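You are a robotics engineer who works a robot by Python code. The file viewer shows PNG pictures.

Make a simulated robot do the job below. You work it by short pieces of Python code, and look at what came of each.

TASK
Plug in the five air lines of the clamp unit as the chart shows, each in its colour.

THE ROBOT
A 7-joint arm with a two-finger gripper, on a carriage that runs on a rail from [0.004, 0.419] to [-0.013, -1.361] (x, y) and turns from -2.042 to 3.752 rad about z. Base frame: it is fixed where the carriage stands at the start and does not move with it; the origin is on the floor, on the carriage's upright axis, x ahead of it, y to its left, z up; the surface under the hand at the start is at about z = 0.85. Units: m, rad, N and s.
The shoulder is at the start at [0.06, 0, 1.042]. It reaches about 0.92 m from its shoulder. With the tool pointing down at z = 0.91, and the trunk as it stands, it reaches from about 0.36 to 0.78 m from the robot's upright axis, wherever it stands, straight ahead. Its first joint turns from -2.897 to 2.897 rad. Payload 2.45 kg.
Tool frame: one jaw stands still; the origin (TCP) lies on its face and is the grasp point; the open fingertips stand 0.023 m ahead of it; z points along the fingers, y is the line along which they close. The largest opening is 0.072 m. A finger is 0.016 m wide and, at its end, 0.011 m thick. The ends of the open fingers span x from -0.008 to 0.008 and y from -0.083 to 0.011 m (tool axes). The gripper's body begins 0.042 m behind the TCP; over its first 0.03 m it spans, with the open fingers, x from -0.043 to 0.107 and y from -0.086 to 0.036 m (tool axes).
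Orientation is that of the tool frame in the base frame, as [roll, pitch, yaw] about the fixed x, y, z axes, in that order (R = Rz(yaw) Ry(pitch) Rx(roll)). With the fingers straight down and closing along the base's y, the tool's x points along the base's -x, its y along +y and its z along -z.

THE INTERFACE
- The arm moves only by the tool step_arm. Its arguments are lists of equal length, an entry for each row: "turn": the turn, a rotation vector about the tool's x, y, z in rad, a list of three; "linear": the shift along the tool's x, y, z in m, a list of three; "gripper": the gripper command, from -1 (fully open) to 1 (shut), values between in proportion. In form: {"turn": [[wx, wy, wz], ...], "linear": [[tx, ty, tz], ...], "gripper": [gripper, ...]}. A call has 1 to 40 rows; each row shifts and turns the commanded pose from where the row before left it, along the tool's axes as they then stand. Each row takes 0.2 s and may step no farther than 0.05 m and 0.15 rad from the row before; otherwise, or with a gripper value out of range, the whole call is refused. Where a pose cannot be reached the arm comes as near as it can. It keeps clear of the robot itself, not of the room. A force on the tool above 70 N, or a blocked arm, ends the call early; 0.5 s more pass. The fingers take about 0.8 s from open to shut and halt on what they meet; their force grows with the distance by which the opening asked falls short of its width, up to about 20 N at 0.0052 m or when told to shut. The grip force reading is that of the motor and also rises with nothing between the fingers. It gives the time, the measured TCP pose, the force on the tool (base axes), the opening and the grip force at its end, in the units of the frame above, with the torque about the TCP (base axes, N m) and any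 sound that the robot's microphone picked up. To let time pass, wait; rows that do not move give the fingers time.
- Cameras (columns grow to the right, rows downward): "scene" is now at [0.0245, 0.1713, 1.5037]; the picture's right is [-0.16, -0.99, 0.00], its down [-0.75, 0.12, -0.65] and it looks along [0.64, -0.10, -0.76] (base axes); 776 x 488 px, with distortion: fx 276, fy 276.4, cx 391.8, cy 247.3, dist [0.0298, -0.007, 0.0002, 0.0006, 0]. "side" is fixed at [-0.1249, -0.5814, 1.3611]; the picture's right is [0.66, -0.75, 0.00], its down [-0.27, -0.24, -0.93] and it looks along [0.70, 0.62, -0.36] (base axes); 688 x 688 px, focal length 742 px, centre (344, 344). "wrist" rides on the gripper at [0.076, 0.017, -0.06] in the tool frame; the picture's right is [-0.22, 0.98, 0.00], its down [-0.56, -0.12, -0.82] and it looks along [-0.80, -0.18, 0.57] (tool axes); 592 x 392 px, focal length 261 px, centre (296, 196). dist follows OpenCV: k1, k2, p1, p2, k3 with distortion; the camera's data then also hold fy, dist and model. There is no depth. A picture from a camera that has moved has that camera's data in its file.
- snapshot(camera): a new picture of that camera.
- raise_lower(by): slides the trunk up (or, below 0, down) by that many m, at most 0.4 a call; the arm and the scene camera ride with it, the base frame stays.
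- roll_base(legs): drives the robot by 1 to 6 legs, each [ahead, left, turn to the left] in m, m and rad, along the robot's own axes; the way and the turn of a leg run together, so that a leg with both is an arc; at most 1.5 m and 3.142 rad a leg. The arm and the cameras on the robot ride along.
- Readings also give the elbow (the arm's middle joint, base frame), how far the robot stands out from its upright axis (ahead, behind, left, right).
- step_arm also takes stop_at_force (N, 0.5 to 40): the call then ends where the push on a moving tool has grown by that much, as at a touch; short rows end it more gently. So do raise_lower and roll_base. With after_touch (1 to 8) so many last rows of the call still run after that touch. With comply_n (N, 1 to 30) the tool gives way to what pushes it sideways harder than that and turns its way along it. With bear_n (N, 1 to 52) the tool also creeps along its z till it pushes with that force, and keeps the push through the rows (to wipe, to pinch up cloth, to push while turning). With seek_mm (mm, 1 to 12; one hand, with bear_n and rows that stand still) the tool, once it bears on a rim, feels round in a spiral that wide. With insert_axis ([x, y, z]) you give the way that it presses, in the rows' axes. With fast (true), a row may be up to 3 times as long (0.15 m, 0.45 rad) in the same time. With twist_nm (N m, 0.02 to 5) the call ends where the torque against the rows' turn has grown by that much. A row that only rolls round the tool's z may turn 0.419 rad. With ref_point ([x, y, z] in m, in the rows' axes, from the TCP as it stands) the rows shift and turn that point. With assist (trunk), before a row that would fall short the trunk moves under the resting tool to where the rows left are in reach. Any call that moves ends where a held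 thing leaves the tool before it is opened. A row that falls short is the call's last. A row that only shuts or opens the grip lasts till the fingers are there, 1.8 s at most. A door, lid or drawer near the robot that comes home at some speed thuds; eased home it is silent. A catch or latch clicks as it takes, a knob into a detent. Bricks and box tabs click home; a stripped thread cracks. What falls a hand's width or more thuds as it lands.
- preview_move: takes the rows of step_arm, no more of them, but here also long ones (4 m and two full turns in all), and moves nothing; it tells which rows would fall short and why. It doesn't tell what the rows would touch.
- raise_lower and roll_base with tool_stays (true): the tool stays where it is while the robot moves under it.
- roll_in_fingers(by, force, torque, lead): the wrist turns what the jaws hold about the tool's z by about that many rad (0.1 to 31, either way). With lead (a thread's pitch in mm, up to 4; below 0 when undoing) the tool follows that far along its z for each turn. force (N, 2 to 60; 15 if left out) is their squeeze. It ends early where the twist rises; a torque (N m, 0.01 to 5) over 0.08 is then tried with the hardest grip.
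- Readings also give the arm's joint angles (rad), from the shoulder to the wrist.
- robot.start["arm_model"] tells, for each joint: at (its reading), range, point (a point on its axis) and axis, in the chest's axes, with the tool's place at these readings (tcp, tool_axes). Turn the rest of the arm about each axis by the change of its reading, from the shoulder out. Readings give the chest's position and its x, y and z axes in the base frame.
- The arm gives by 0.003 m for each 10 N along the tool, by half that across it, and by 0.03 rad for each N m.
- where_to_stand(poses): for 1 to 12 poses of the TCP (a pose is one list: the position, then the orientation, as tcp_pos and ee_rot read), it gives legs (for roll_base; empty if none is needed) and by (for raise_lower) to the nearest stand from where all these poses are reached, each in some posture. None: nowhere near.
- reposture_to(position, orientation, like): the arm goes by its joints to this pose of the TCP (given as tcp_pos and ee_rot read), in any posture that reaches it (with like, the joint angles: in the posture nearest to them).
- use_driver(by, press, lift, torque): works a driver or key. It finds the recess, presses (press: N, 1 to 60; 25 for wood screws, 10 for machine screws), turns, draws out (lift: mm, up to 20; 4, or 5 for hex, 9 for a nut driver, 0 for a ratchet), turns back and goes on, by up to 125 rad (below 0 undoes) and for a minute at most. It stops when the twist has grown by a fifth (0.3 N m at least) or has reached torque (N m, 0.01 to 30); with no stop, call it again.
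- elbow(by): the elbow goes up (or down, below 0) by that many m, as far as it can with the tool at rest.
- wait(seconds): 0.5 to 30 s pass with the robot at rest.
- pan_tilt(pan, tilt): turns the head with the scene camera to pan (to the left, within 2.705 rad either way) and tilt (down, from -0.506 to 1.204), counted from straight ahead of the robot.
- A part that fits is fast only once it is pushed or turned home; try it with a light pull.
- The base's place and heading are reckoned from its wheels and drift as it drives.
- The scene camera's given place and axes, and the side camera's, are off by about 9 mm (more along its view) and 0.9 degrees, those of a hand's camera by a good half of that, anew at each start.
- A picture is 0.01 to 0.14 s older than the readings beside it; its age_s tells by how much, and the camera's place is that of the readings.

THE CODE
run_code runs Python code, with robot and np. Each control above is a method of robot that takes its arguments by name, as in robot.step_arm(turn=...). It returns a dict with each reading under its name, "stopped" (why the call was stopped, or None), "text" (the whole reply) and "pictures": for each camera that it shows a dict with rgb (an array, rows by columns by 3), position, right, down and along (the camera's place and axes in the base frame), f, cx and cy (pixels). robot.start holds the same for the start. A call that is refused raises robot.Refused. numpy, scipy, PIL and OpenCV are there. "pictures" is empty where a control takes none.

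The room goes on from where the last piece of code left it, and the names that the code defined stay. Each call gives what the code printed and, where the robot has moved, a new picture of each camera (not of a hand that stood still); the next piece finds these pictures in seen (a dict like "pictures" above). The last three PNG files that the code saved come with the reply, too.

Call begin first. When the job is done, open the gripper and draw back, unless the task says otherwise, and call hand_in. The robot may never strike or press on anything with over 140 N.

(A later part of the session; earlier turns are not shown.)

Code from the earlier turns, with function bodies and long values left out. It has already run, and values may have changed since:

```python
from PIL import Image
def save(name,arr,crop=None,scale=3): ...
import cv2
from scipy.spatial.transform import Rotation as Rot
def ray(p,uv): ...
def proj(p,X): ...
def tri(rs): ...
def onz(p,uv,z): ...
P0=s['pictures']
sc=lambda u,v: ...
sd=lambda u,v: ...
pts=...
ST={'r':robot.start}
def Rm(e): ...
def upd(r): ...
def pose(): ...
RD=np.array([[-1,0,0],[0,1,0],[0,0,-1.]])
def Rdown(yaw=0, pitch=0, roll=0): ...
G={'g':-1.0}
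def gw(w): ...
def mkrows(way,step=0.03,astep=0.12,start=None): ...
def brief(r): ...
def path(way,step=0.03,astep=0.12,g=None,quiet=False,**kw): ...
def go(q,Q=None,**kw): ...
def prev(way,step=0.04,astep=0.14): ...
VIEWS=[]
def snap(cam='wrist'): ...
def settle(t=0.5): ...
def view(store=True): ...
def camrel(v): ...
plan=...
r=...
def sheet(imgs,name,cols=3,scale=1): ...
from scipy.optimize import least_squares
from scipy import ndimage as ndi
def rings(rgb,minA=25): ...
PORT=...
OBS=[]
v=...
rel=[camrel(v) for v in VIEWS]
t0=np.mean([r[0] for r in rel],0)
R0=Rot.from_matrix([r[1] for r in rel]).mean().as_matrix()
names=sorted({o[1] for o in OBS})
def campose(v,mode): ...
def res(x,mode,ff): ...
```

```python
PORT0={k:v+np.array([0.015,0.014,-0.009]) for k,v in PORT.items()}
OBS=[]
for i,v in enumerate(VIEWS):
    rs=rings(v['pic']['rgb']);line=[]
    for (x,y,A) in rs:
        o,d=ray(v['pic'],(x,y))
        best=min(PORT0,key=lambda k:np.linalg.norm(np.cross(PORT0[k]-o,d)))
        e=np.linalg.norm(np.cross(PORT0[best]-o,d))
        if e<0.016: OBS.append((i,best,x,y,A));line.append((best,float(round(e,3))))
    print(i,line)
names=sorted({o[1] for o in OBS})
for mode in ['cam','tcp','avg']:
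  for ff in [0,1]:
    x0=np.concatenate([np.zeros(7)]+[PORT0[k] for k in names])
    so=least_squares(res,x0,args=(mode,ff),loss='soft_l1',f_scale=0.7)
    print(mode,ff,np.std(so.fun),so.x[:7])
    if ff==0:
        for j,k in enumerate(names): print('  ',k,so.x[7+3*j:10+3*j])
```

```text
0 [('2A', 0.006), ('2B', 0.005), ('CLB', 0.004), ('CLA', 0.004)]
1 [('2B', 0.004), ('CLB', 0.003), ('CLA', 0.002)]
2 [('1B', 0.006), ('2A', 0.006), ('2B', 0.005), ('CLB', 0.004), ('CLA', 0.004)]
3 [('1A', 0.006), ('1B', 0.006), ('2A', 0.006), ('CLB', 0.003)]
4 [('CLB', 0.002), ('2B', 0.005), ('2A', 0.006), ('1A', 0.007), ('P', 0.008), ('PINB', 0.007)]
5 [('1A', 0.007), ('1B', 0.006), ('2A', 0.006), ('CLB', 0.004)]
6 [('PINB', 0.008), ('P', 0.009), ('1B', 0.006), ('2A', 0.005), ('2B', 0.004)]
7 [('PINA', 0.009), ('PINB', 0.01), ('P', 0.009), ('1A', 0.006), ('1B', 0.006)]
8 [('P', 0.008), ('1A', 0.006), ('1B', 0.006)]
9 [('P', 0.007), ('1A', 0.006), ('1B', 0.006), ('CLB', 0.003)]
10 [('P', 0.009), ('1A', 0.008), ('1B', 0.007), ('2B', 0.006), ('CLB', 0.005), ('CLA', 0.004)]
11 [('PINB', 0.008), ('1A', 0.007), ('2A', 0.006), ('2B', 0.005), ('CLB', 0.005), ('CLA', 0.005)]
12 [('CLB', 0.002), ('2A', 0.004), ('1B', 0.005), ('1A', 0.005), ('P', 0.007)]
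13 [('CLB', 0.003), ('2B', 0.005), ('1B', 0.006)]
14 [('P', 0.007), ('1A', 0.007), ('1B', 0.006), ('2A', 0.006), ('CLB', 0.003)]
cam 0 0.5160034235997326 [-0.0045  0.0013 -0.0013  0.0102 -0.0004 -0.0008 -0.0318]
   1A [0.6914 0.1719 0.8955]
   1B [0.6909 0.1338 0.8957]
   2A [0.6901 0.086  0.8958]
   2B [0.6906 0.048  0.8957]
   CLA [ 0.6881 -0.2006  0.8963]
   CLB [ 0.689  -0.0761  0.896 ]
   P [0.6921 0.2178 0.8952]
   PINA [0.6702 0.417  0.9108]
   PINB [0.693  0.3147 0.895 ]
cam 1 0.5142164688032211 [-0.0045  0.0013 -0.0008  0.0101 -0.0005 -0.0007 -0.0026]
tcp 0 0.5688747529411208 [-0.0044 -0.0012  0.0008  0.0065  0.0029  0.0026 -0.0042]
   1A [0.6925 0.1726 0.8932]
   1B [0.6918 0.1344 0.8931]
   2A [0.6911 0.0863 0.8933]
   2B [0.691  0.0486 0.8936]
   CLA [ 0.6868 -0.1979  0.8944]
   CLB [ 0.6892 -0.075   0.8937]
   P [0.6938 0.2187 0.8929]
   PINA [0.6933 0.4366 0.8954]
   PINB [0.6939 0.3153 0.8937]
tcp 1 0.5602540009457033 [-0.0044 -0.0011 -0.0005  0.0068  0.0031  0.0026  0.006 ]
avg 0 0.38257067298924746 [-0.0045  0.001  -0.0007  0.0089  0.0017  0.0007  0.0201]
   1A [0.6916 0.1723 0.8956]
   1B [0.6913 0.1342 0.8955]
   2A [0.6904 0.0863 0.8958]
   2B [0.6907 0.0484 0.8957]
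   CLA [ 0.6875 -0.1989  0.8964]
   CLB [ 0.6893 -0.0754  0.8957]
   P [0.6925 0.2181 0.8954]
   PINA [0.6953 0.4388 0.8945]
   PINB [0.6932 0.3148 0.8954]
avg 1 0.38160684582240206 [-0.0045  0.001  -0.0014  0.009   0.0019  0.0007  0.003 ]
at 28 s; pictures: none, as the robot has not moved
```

```python
def toolpose(v):
    # fuse the two independent readings of the hand's pose
    pic=v['pic'];Rc=np.stack([pic['right'],pic['down'],pic['along']],1)
    R=Rot.from_matrix([v['R'],Rc@R0.T]).mean().as_matrix()
    p=(v['p']+np.array(pic['position'])-R@t0)/2
    return p,R
TP=[toolpose(v) for v in VIEWS];nv=len(VIEWS);npn=len(names)
def res2(x):
    tc=x[:3];Rc0=R0@Rot.from_rotvec(x[3:6]).as_matrix();out=[]
    D=x[6+3*npn:].reshape(nv,6)
    for i,k,u,vv,A in OBS:
        p,R=TP[i];p=p+D[i,:3];R=R@Rot.from_rotvec(D[i,3:]).as_matrix()
        j=names.index(k);c=(R@Rc0).T@(x[6+3*j:9+3*j]-p-R@tc)
        out+=[(c[0]/c[2]*261.2+295.5-u)/0.15,(c[1]/c[2]*261.2+195.5-vv)/0.15]
    return np.concatenate([out,D[:,:3].ravel()/0.0004,D[:,3:].ravel()/0.0008])
x0=np.concatenate([t0,np.zeros(3)]+[PORT0[k] for k in names]+[np.zeros(6*nv)])
so=least_squares(res2,x0,loss='soft_l1',f_scale=2,x_scale=1e-3)
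C=np.linalg.pinv(so.jac.T@so.jac);sg=np.sqrt(np.diag(C))
print(np.std(so.fun[:2*len(OBS)]),np.std(so.fun[2*len(OBS):]),so.x[:6],sg[:6])
PW={}
for j,k in enumerate(names): PW[k]=so.x[6+3*j:9+3*j].copy();print(k,PW[k],sg[6+3*j:9+3*j])
TC=so.x[:3].copy();RC=R0@Rot.from_rotvec(so.x[3:6]).as_matrix()
def cam(v):
    p,R=v.get('fix') or toolpose(v);Rc=R@RC
    return {'position':p+R@TC,'right':Rc[:,0],'down':Rc[:,1],'along':Rc[:,2],'f':261.2,'cx':295.5,'cy':195.5,'rgb':v['pic']['rgb']}
CT={'position':TC,'right':RC[:,0],'down':RC[:,1],'along':RC[:,2],'f':261.2,'cx':295.5,'cy':195.5}
from PIL import ImageDraw
def show(name,rgb,crop=None,scale=4,marks=(),lines=(),flip=True,grid=0):
    H,W=rgb.shape[:2]
    if crop is None: crop=(0,0,W,H)
    crop=tuple(int(c) for c in crop)
    im=Image.fromarray(rgb).crop(crop);im=im.resize((int(im.width*scale),int(im.height*scale)),Image.BICUBIC)
    if flip: im=im.rotate(180)
    def m(u,v):
        x=(u+0.5-crop[0])*scale;y=(v+0.5-crop[1])*scale
        return (im.width-x,im.height-y) if flip else (x,y)
    d=ImageDraw.Draw(im)
    if grid:
        for u in range((crop[0]//grid+1)*grid,crop[2],grid):
            x,_=m(u,0);d.line([(x,0),(x,8)],fill=(255,255,0));d.text((x+2,8),str(u),fill=(255,255,0))
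        for v_ in range((crop[1]//grid+1)*grid,crop[3],grid):
            _,y=m(0,v_);d.line([(0,y),(8,y)],fill=(255,255,0));d.text((10,y-5),str(v_),fill=(255,255,0))
    for u,v_ in marks:
        x,y=m(u,v_);d.line([(x-5,y),(x+5,y)],fill=(255,255,0));d.line([(x,y-5),(x,y+5)],fill=(255,255,0))
    for L in lines: d.line([m(*q) for q in L],fill=(0,255,0))
    if name: im.save(name)
    return im
f1=np.array([[.008,0,.023],[.008,.011,.023],[-.008,.011,.023],[-.008,0,.023],[.008,0,.023]])
f2=f1+[0,-0.083,0]
show('a.png',VIEWS[14]['pic']['rgb'],(40,100,380,310),4,lines=[proj(CT,f1),proj(CT,f2),proj(CT,[[.008,0,.023],[.008,0,-.02]]),proj(CT,[[-.008,0,.023],[-.008,0,-.02]])],marks=proj(cam(VIEWS[14]),list(PW.values())),grid=20)
show('b.png',VIEWS[0]['pic']['rgb'],(250,0,370,80),10,grid=10)
show('c.png',VIEWS[3]['pic']['rgb'],(380,160,540,240),9,grid=10)
```

```text
0.46534403152390474 0.5607345390923142 [ 0.0773  0.0136 -0.0588  0.0067  0.0015  0.0007] [0.0005 0.0005 0.0008 0.0013 0.0015 0.0011]
1A [0.6922 0.1728 0.8942] [0.0005 0.0005 0.0008]
1B [0.6917 0.1347 0.8943] [0.0004 0.0005 0.0008]
2A [0.691  0.0867 0.8944] [0.0004 0.0005 0.0008]
2B [0.6906 0.0488 0.8946] [0.0005 0.0005 0.0008]
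CLA [ 0.6873 -0.1983  0.8954] [0.0008 0.0006 0.0009]
CLB [ 0.689  -0.0749  0.8949] [0.0006 0.0005 0.0008]
P [0.6928 0.2187 0.8943] [0.0005 0.0005 0.0008]
PINA [0.6445 0.3952 0.9269] [0.0005 0.0005 0.0007]
PINB [0.694  0.3158 0.8939] [0.0007 0.0006 0.0009]
at 28 s; pictures: a.png, b.png, c.png
```

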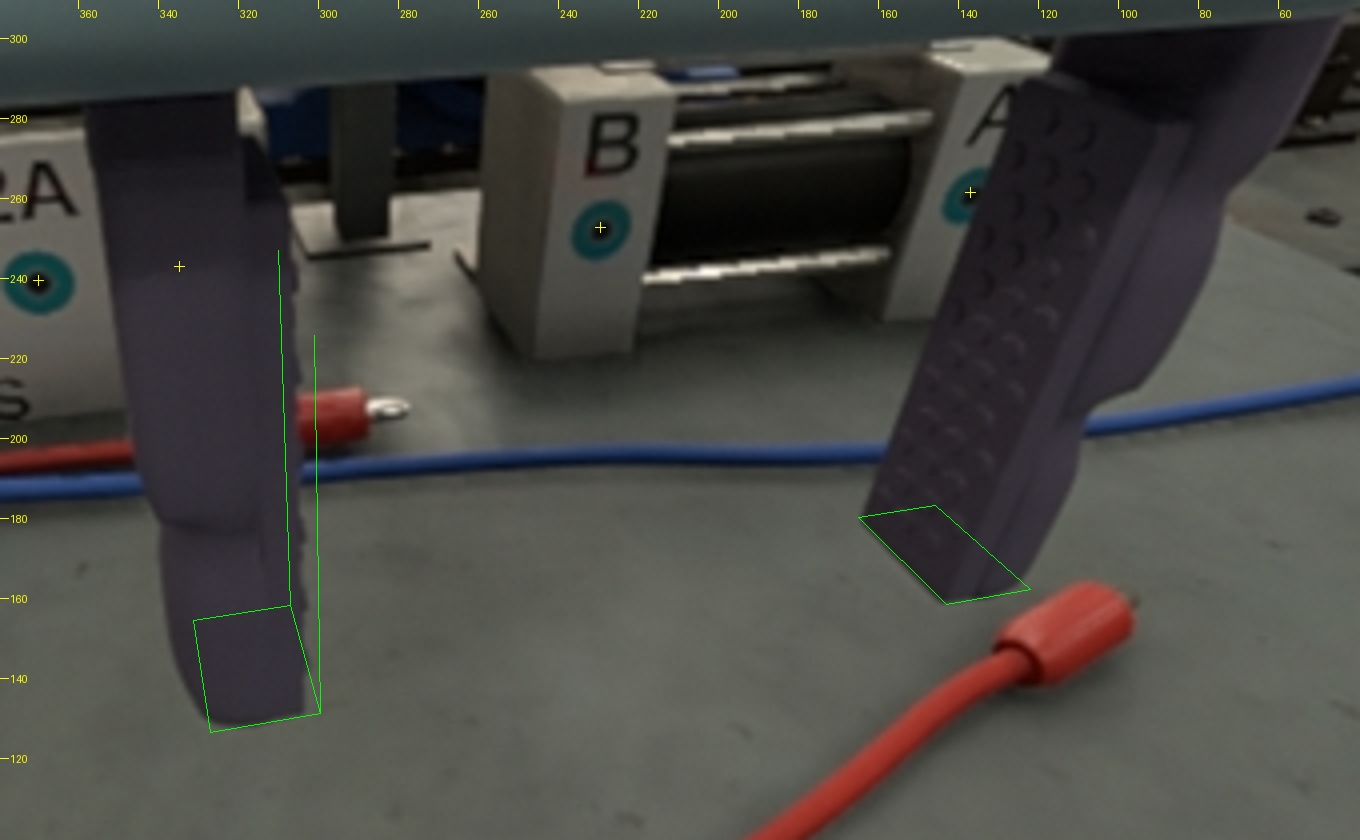

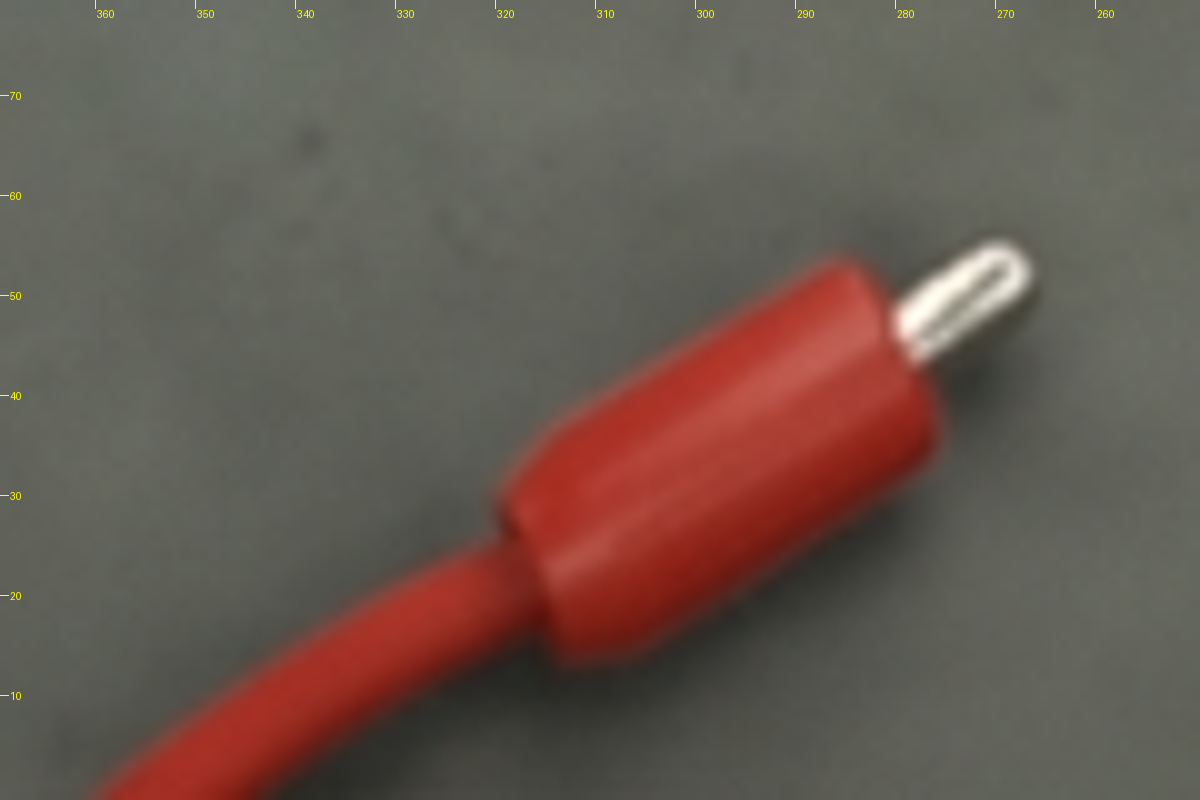

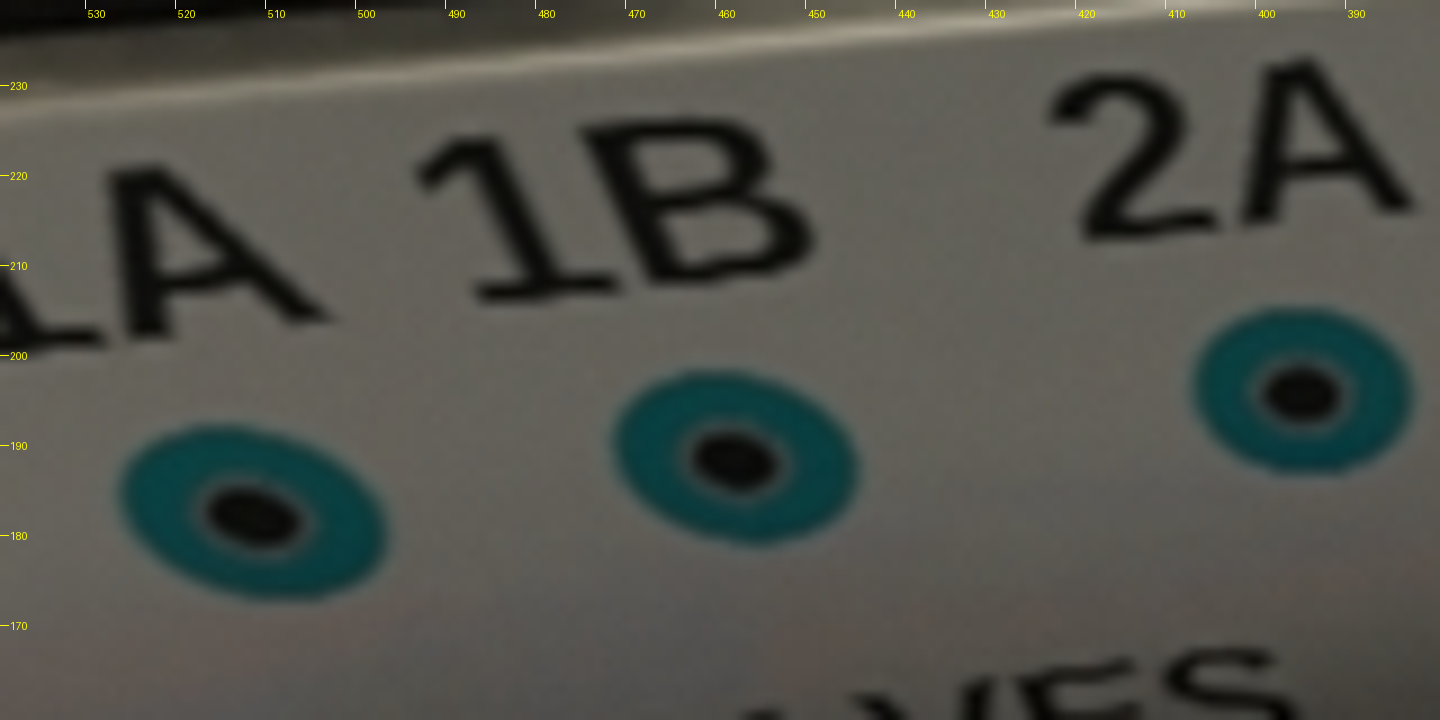

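```python
c0=cam(VIEWS[0])
# plug size from view 0 (axis about 8 mm over the table)
for nm,uv in dict(tip=(266.5,53),rear=(317,22),edgeA=(300,46.5),edgeB=(290,23),hoseA=(340,16),hoseB=(335,7)).items(): print(nm,onz(c0,uv,0.858))
def ortho(c,xr,yr,z,res=0.001):
    xs=np.arange(xr[1],xr[0],-res);ys=np.arange(yr[1],yr[0],-res)
    Y,X=np.meshgrid(ys,xs);Pn=np.stack([X.ravel(),Y.ravel(),np.full(X.size,z)],1)
    uv=proj(c,Pn);uv[((Pn-c['position'])@c['along'])<0.01]=-10
    uv=uv.reshape(len(xs),len(ys),2).astype(np.float32)
    return cv2.remap(c['rgb'],uv[...,0],uv[...,1],cv2.INTER_CUBIC)
def orthoshow(name,c,xr,yr,z,res=0.001,grid=0.05,marks=(),lines=()):
    im=Image.fromarray(ortho(c,xr,yr,z,res));d=ImageDraw.Draw(im)
    m=lambda x,y:((yr[1]-y)/res,(xr[1]-x)/res)
    for x in np.arange(np.ceil(xr[0]/grid)*grid,xr[1],grid):
        for y in np.arange(np.ceil(yr[0]/grid)*grid,yr[1],grid):
            a,b=m(x,y);d.point([(a,b),(a+1,b),(a,b+1),(a+1,b+1)],fill=(255,255,0))
        d.text((2,m(x,0)[1]-5),'%.3f'%x,fill=(255,255,0))
    for y in np.arange(np.ceil(yr[0]/grid)*grid,yr[1],grid): d.text((m(0,y)[0]-12,2),'%.3f'%y,fill=(255,255,0))
    for q in marks:
        a,b=m(q[0],q[1]);d.line([(a-5,b),(a+5,b)],fill=(0,255,0));d.line([(a,b-5),(a,b+5)],fill=(0,255,0))
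    for L in lines: d.line([m(q[0],q[1]) for q in L],fill=(0,255,0))
    if name: im.save(name)
    return im
orthoshow('a.png',c0,(0.51,0.58),(-0.16,-0.08),0.858,0.0001,0.01)
ims=[show(None,VIEWS[i]['pic']['rgb'],(330,150,592,320),3.4,grid=20) for i in (2,3,10,14)]
sheet([np.array(i) for i in ims],'b.png',2)
show('c.png',seen['side']['rgb'],(200,270,400,440),6,flip=False,grid=20)
```

```text
tip [ 0.5544 -0.1474  0.858 ]
rear [ 0.542  -0.1069  0.858 ]
edgeA [ 0.5553 -0.1217  0.858 ]
edgeB [ 0.5385 -0.1253  0.858 ]
hoseA [ 0.5418 -0.0911  0.858 ]
hoseB [ 0.5358 -0.0939  0.858 ]
at 28 s; pictures: a.png, b.png, c.png
```

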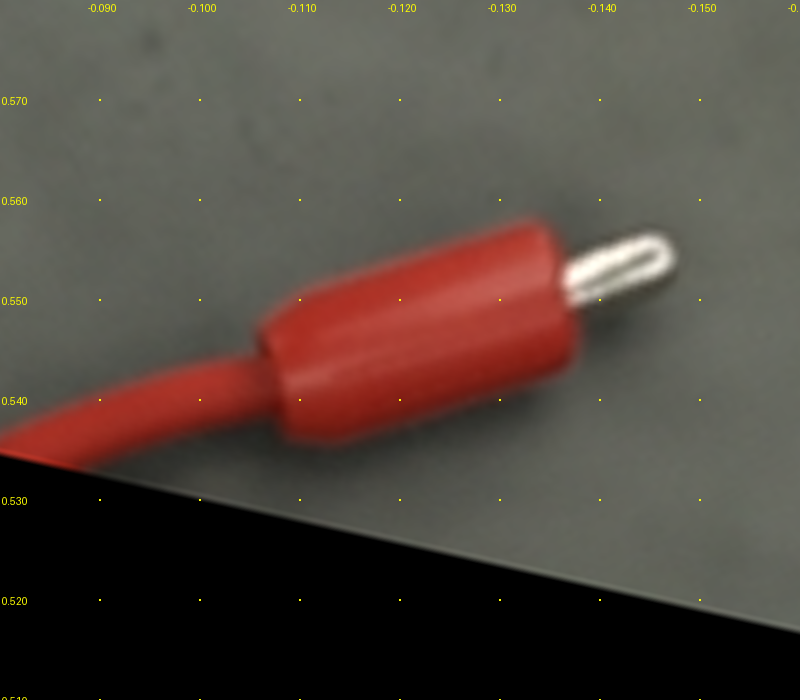

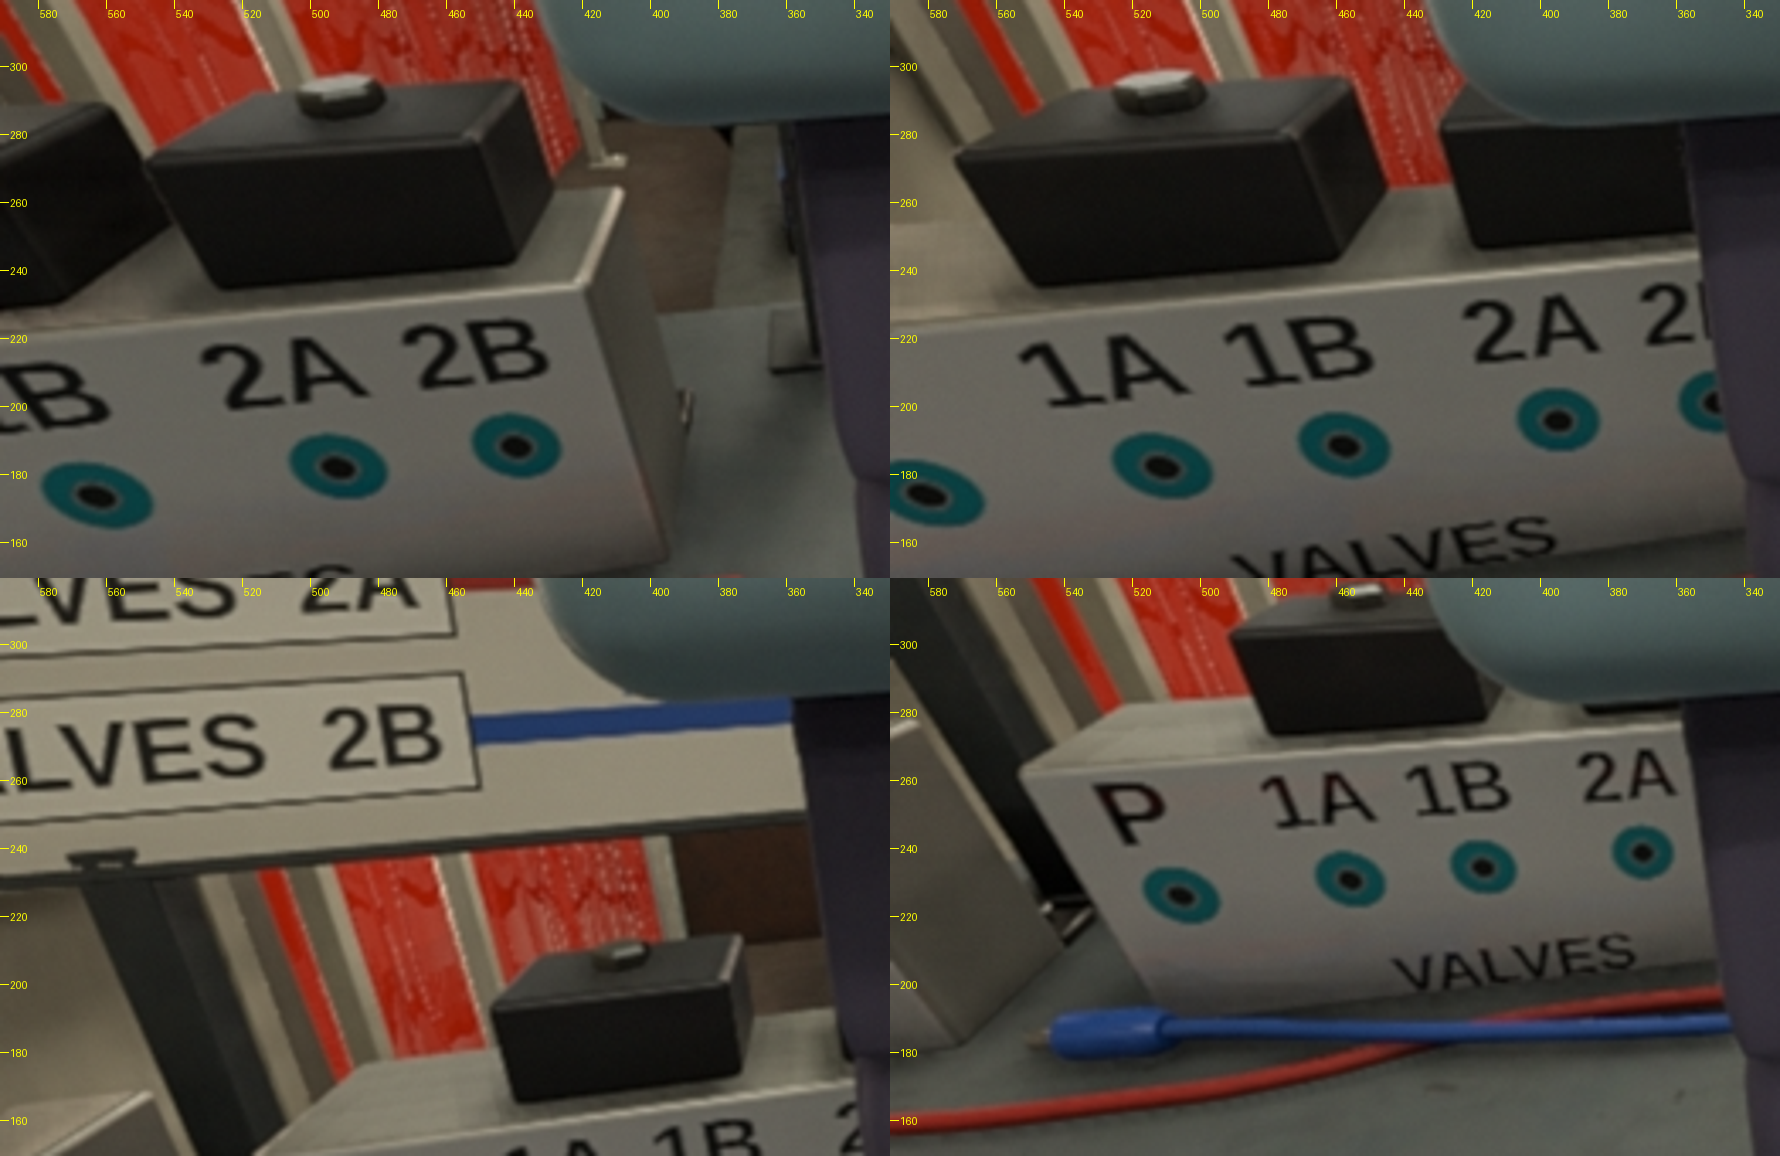

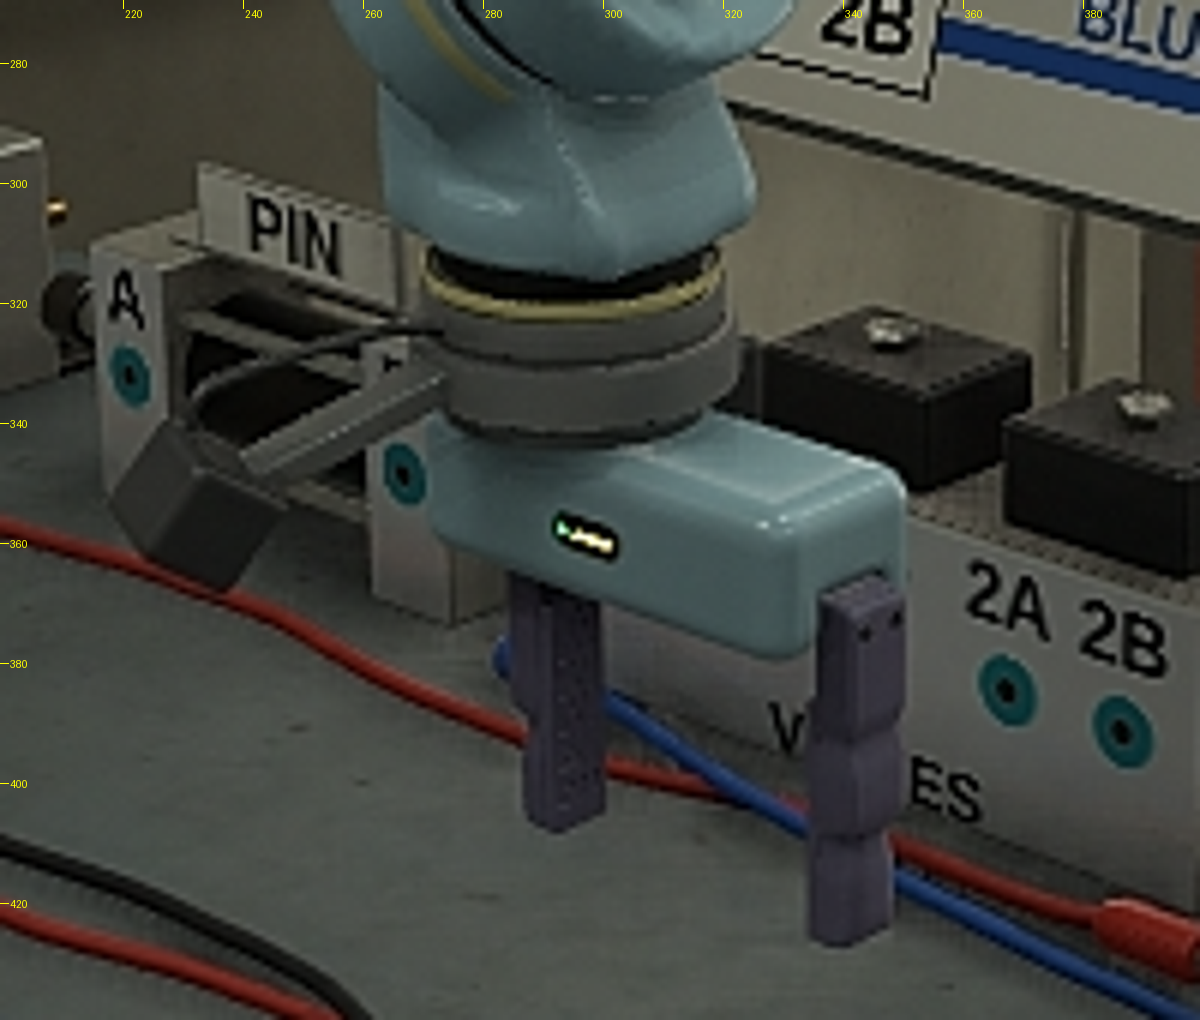

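```python
def q(i,x,y,ox=0,oy=0): return ray(cam(VIEWS[i]),(592-(x-ox)/3.4-0.5,320-(y-oy)/3.4-0.5))
print('sol1 TL front',tri([q(3,957,157,890,0),q(10,493,1003,0,578),q(14,1230,630,890,578)]))
print('sol1 TR front',tri([q(3,1292,134,890,0),q(10,724,980,0,578)]))
print('sol1 BL front',tri([q(3,1036,286,890,0),q(10,517,1103,0,578),q(14,1272,736,890,578)]))
print('screw',tri([q(3,1158,77,890,0),q(10,621,946,0,578),q(14,1356,589,890,578)]))
# block corners on the face plane
def onx(o,d,x): return o+d*(x-o[0])/d[0]
print(onx(*q(2,582,287),0.6903),onx(*q(2,668,558),0.6903),onx(*q(14,1020,770,890,578),0.693))
ims=[np.array(orthoshow(None,cam(VIEWS[i]),(0.38,0.72),(-0.4,0.45),0.857,0.001)) for i in (0,2,7,8,10,14)]
sheet(ims,'a.png',2)
orthoshow('b.png',P0['scene'],(0.33,0.8),(-0.42,0.68),0.862,0.0007)
```

```text
sol1 TL front (array([0.6998, 0.1808, 0.9638]), [np.float64(0.0007967558795858178), np.float64(0.0009967770002218337), np.float64(0.00020160450216414225)])
sol1 TR front (array([0.7038, 0.1253, 0.9625]), [np.float64(0.00022407487568730275), np.float64(0.00022407487568721826)])
sol1 BL front (array([0.7018, 0.1823, 0.9356]), [np.float64(0.00030982747619665273), np.float64(0.000586770434221373), np.float64(0.0005560059736455351)])
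screw (array([0.725 , 0.1546, 0.9689]), [np.float64(0.0007901832748862734), np.float64(0.0007379891365025923), np.float64(0.0011987863572596698)])
[0.6903 0.0242 0.9331] [0.6903 0.0235 0.8529] [0.693  0.2404 0.9334]
at 28 s; pictures: a.png, b.png
```

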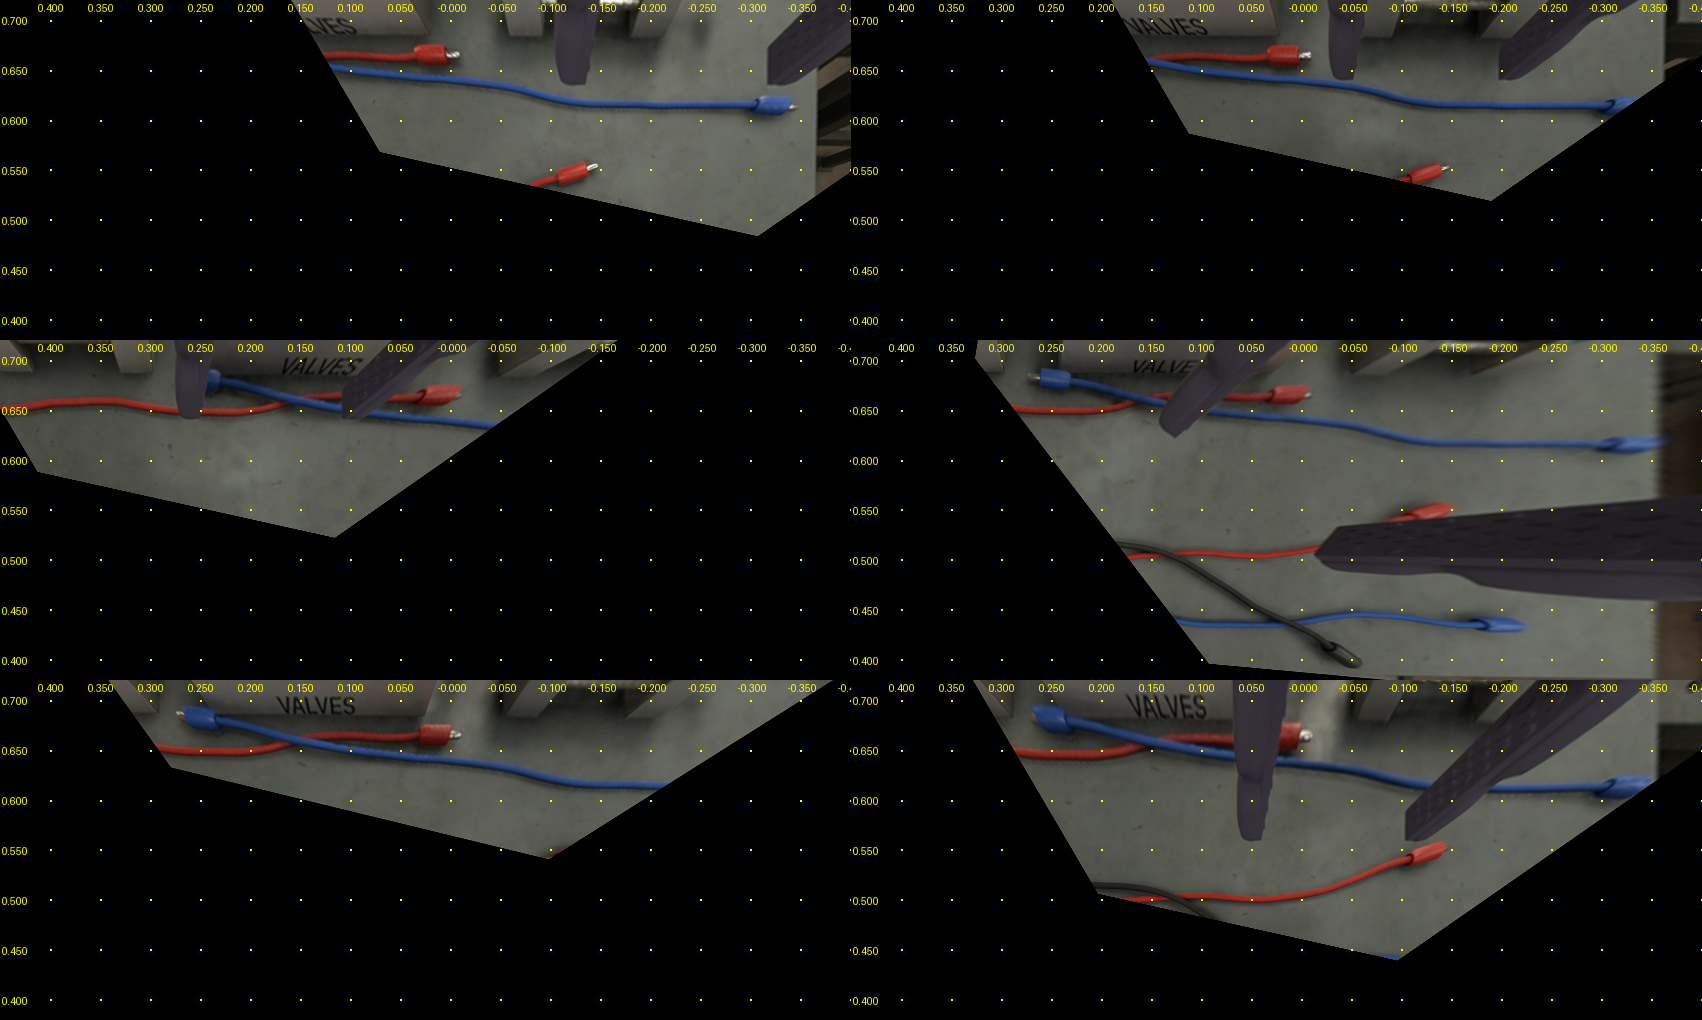

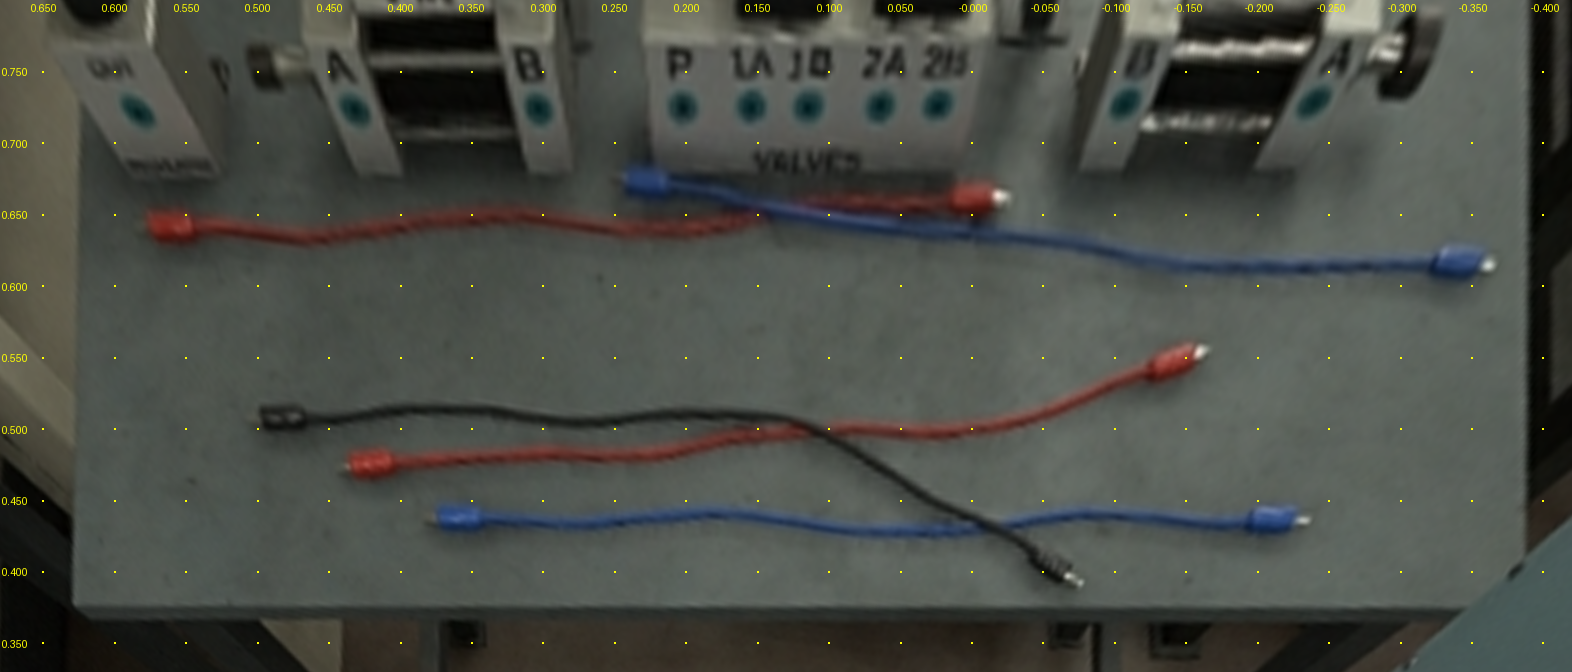

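```python
r=go([0.53,-0.28,0.96],Rdown(-90,0),g=gw(0.036))
v=view()
r=go([0.53,-0.28,0.885],Rdown(-90,0))
r=go([0.53,-0.28,0.868],Rdown(-90,0),step=0.001,stop_at_force=2.5)
v=view();brief(ST['r']);print(toolpose(v))
r=go([0.53,-0.28,0.93],Rdown(-90,0))
```

```text
t 31.5 p [0.5305, -0.2799, 0.9604] e [-3.135, -0.001, 1.566] F [0.8, 0.8, -0.5] w 0.0359 ff 0.0 stop: None | joints allow a turn about the tool's z of: [4.189, -4.363]
t 33.0 p [0.5299, -0.2799, 0.8882] e [-3.137, -0.001, 1.568] F [0.0, -0.7, -0.9] w 0.0359 ff 0.1 stop: None | joints allow a turn about the tool's z of: [4.014, -4.363]
t 36.6 p [0.5306, -0.2802, 0.8743] e [3.14, 0.0, 1.574] F [0.1, 0.3, 0.0] w 0.0359 ff 0.0 stop: stopped in row 16: the force on the tool changed by as much as was asked; the commanded pose now lies on the row's line, as far along as the tool got | joints allow a turn about the tool's z of: [4.014, -4.363] ; stopped in row 16: the force on the tool changed by as much as was asked; the commanded pose now lies on the row's line, as far along as the tool got
t 37.1 p [0.5285, -0.2812, 0.8739] e [3.14, 0.0, 1.574] F [-0.7, -0.4, -0.5] w 0.0359 ff 0.1 stop: None | mean force: [-0.19, 0.09, 0.34]
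(array([ 0.529 , -0.2803,  0.8736]), array([[-0.0041,  1.    ,  0.0016],
       [ 1.    ,  0.0041,  0.0001],
       [ 0.0001,  0.0016, -1.    ]]))
t 38.0 p [0.5319, -0.2789, 0.9293] e [3.14, 0.001, 1.574] F [0.7, -0.5, 0.0] w 0.0359 ff 0.0 stop: None | joints allow a turn about the tool's z of: [4.189, -4.363]
at 38 s; pictures: scene, wrist, side
```

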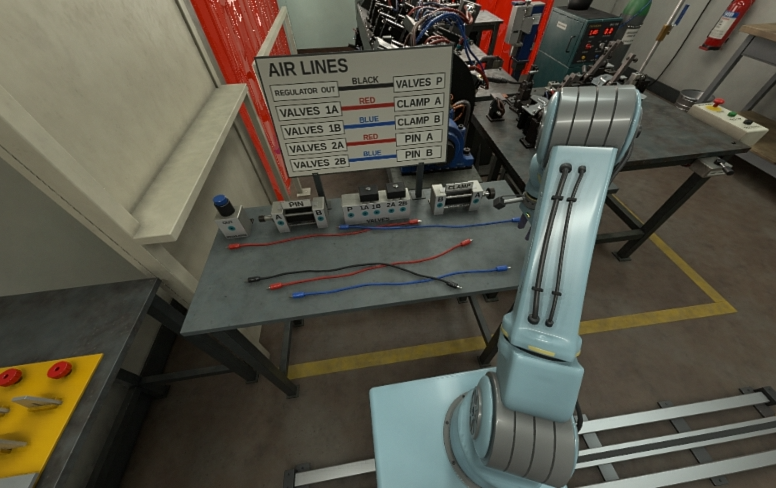

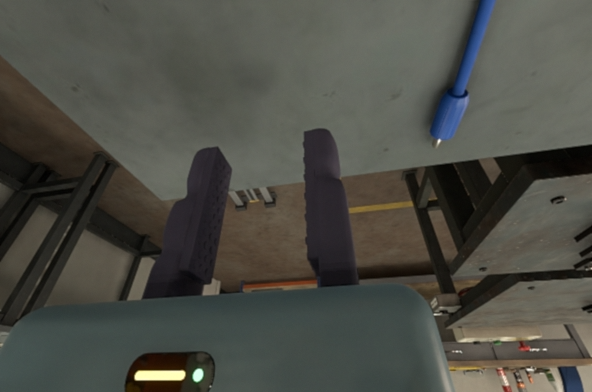

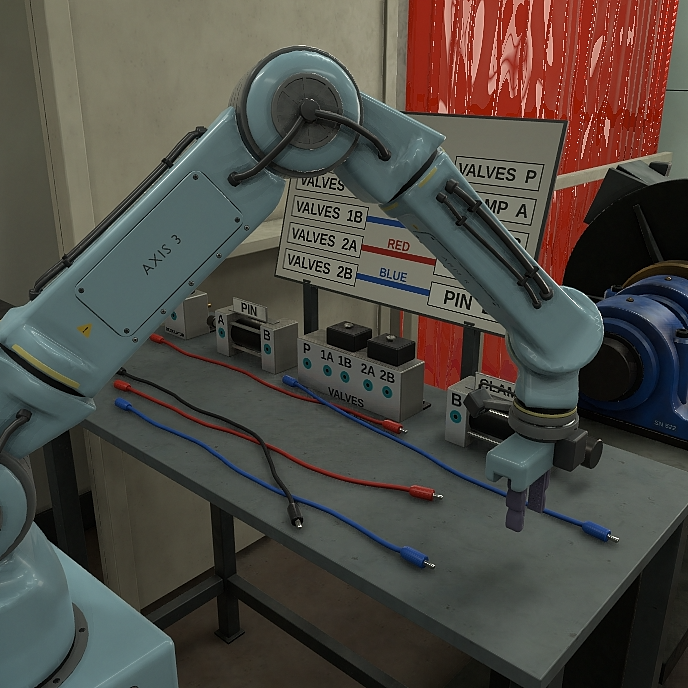

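```python
ZT=0.8502
def cur():
    return toolpose(LV['v']) if LV.get('t')==ST['r']['t'] else pose()
LV={}
def view(store=True,wait=0.5):
    if wait: settle(wait)
    pic=robot.snapshot(camera='wrist')['pictures']['wrist']
    p,R=pose()
    v={'pic':pic,'p':p,'R':R,'w':ST['r']['width'],'base':tuple(ST['r']['robot x, y, heading'])}
    if store: VIEWS.append(v)
    LV['v']=v;LV['t']=ST['r']['t']
    return v
_mk=mkrows
def mkrows(way,step=0.03,astep=0.12,start=None): return _mk(way,step,astep,start if start is not None else cur())
PV=[]
for qq,Q in [([0.56,-0.32,0.93],Rdown(-90,0)),([0.59,-0.30,0.94],Rdown(-20,-15)),([0.64,-0.33,0.93],Rdown(-100,0)),([0.628,-0.335,0.91],Rdown(-90,10))]:
    r=go(qq,Q,quiet=True,g=gw(0.05));PV.append(view())
sheet([v['pic']['rgb'][::-1,::-1] for v in PV],'a.png',2,1.4)
```

```text
at 47 s; pictures: scene, wrist, side, a.png
```

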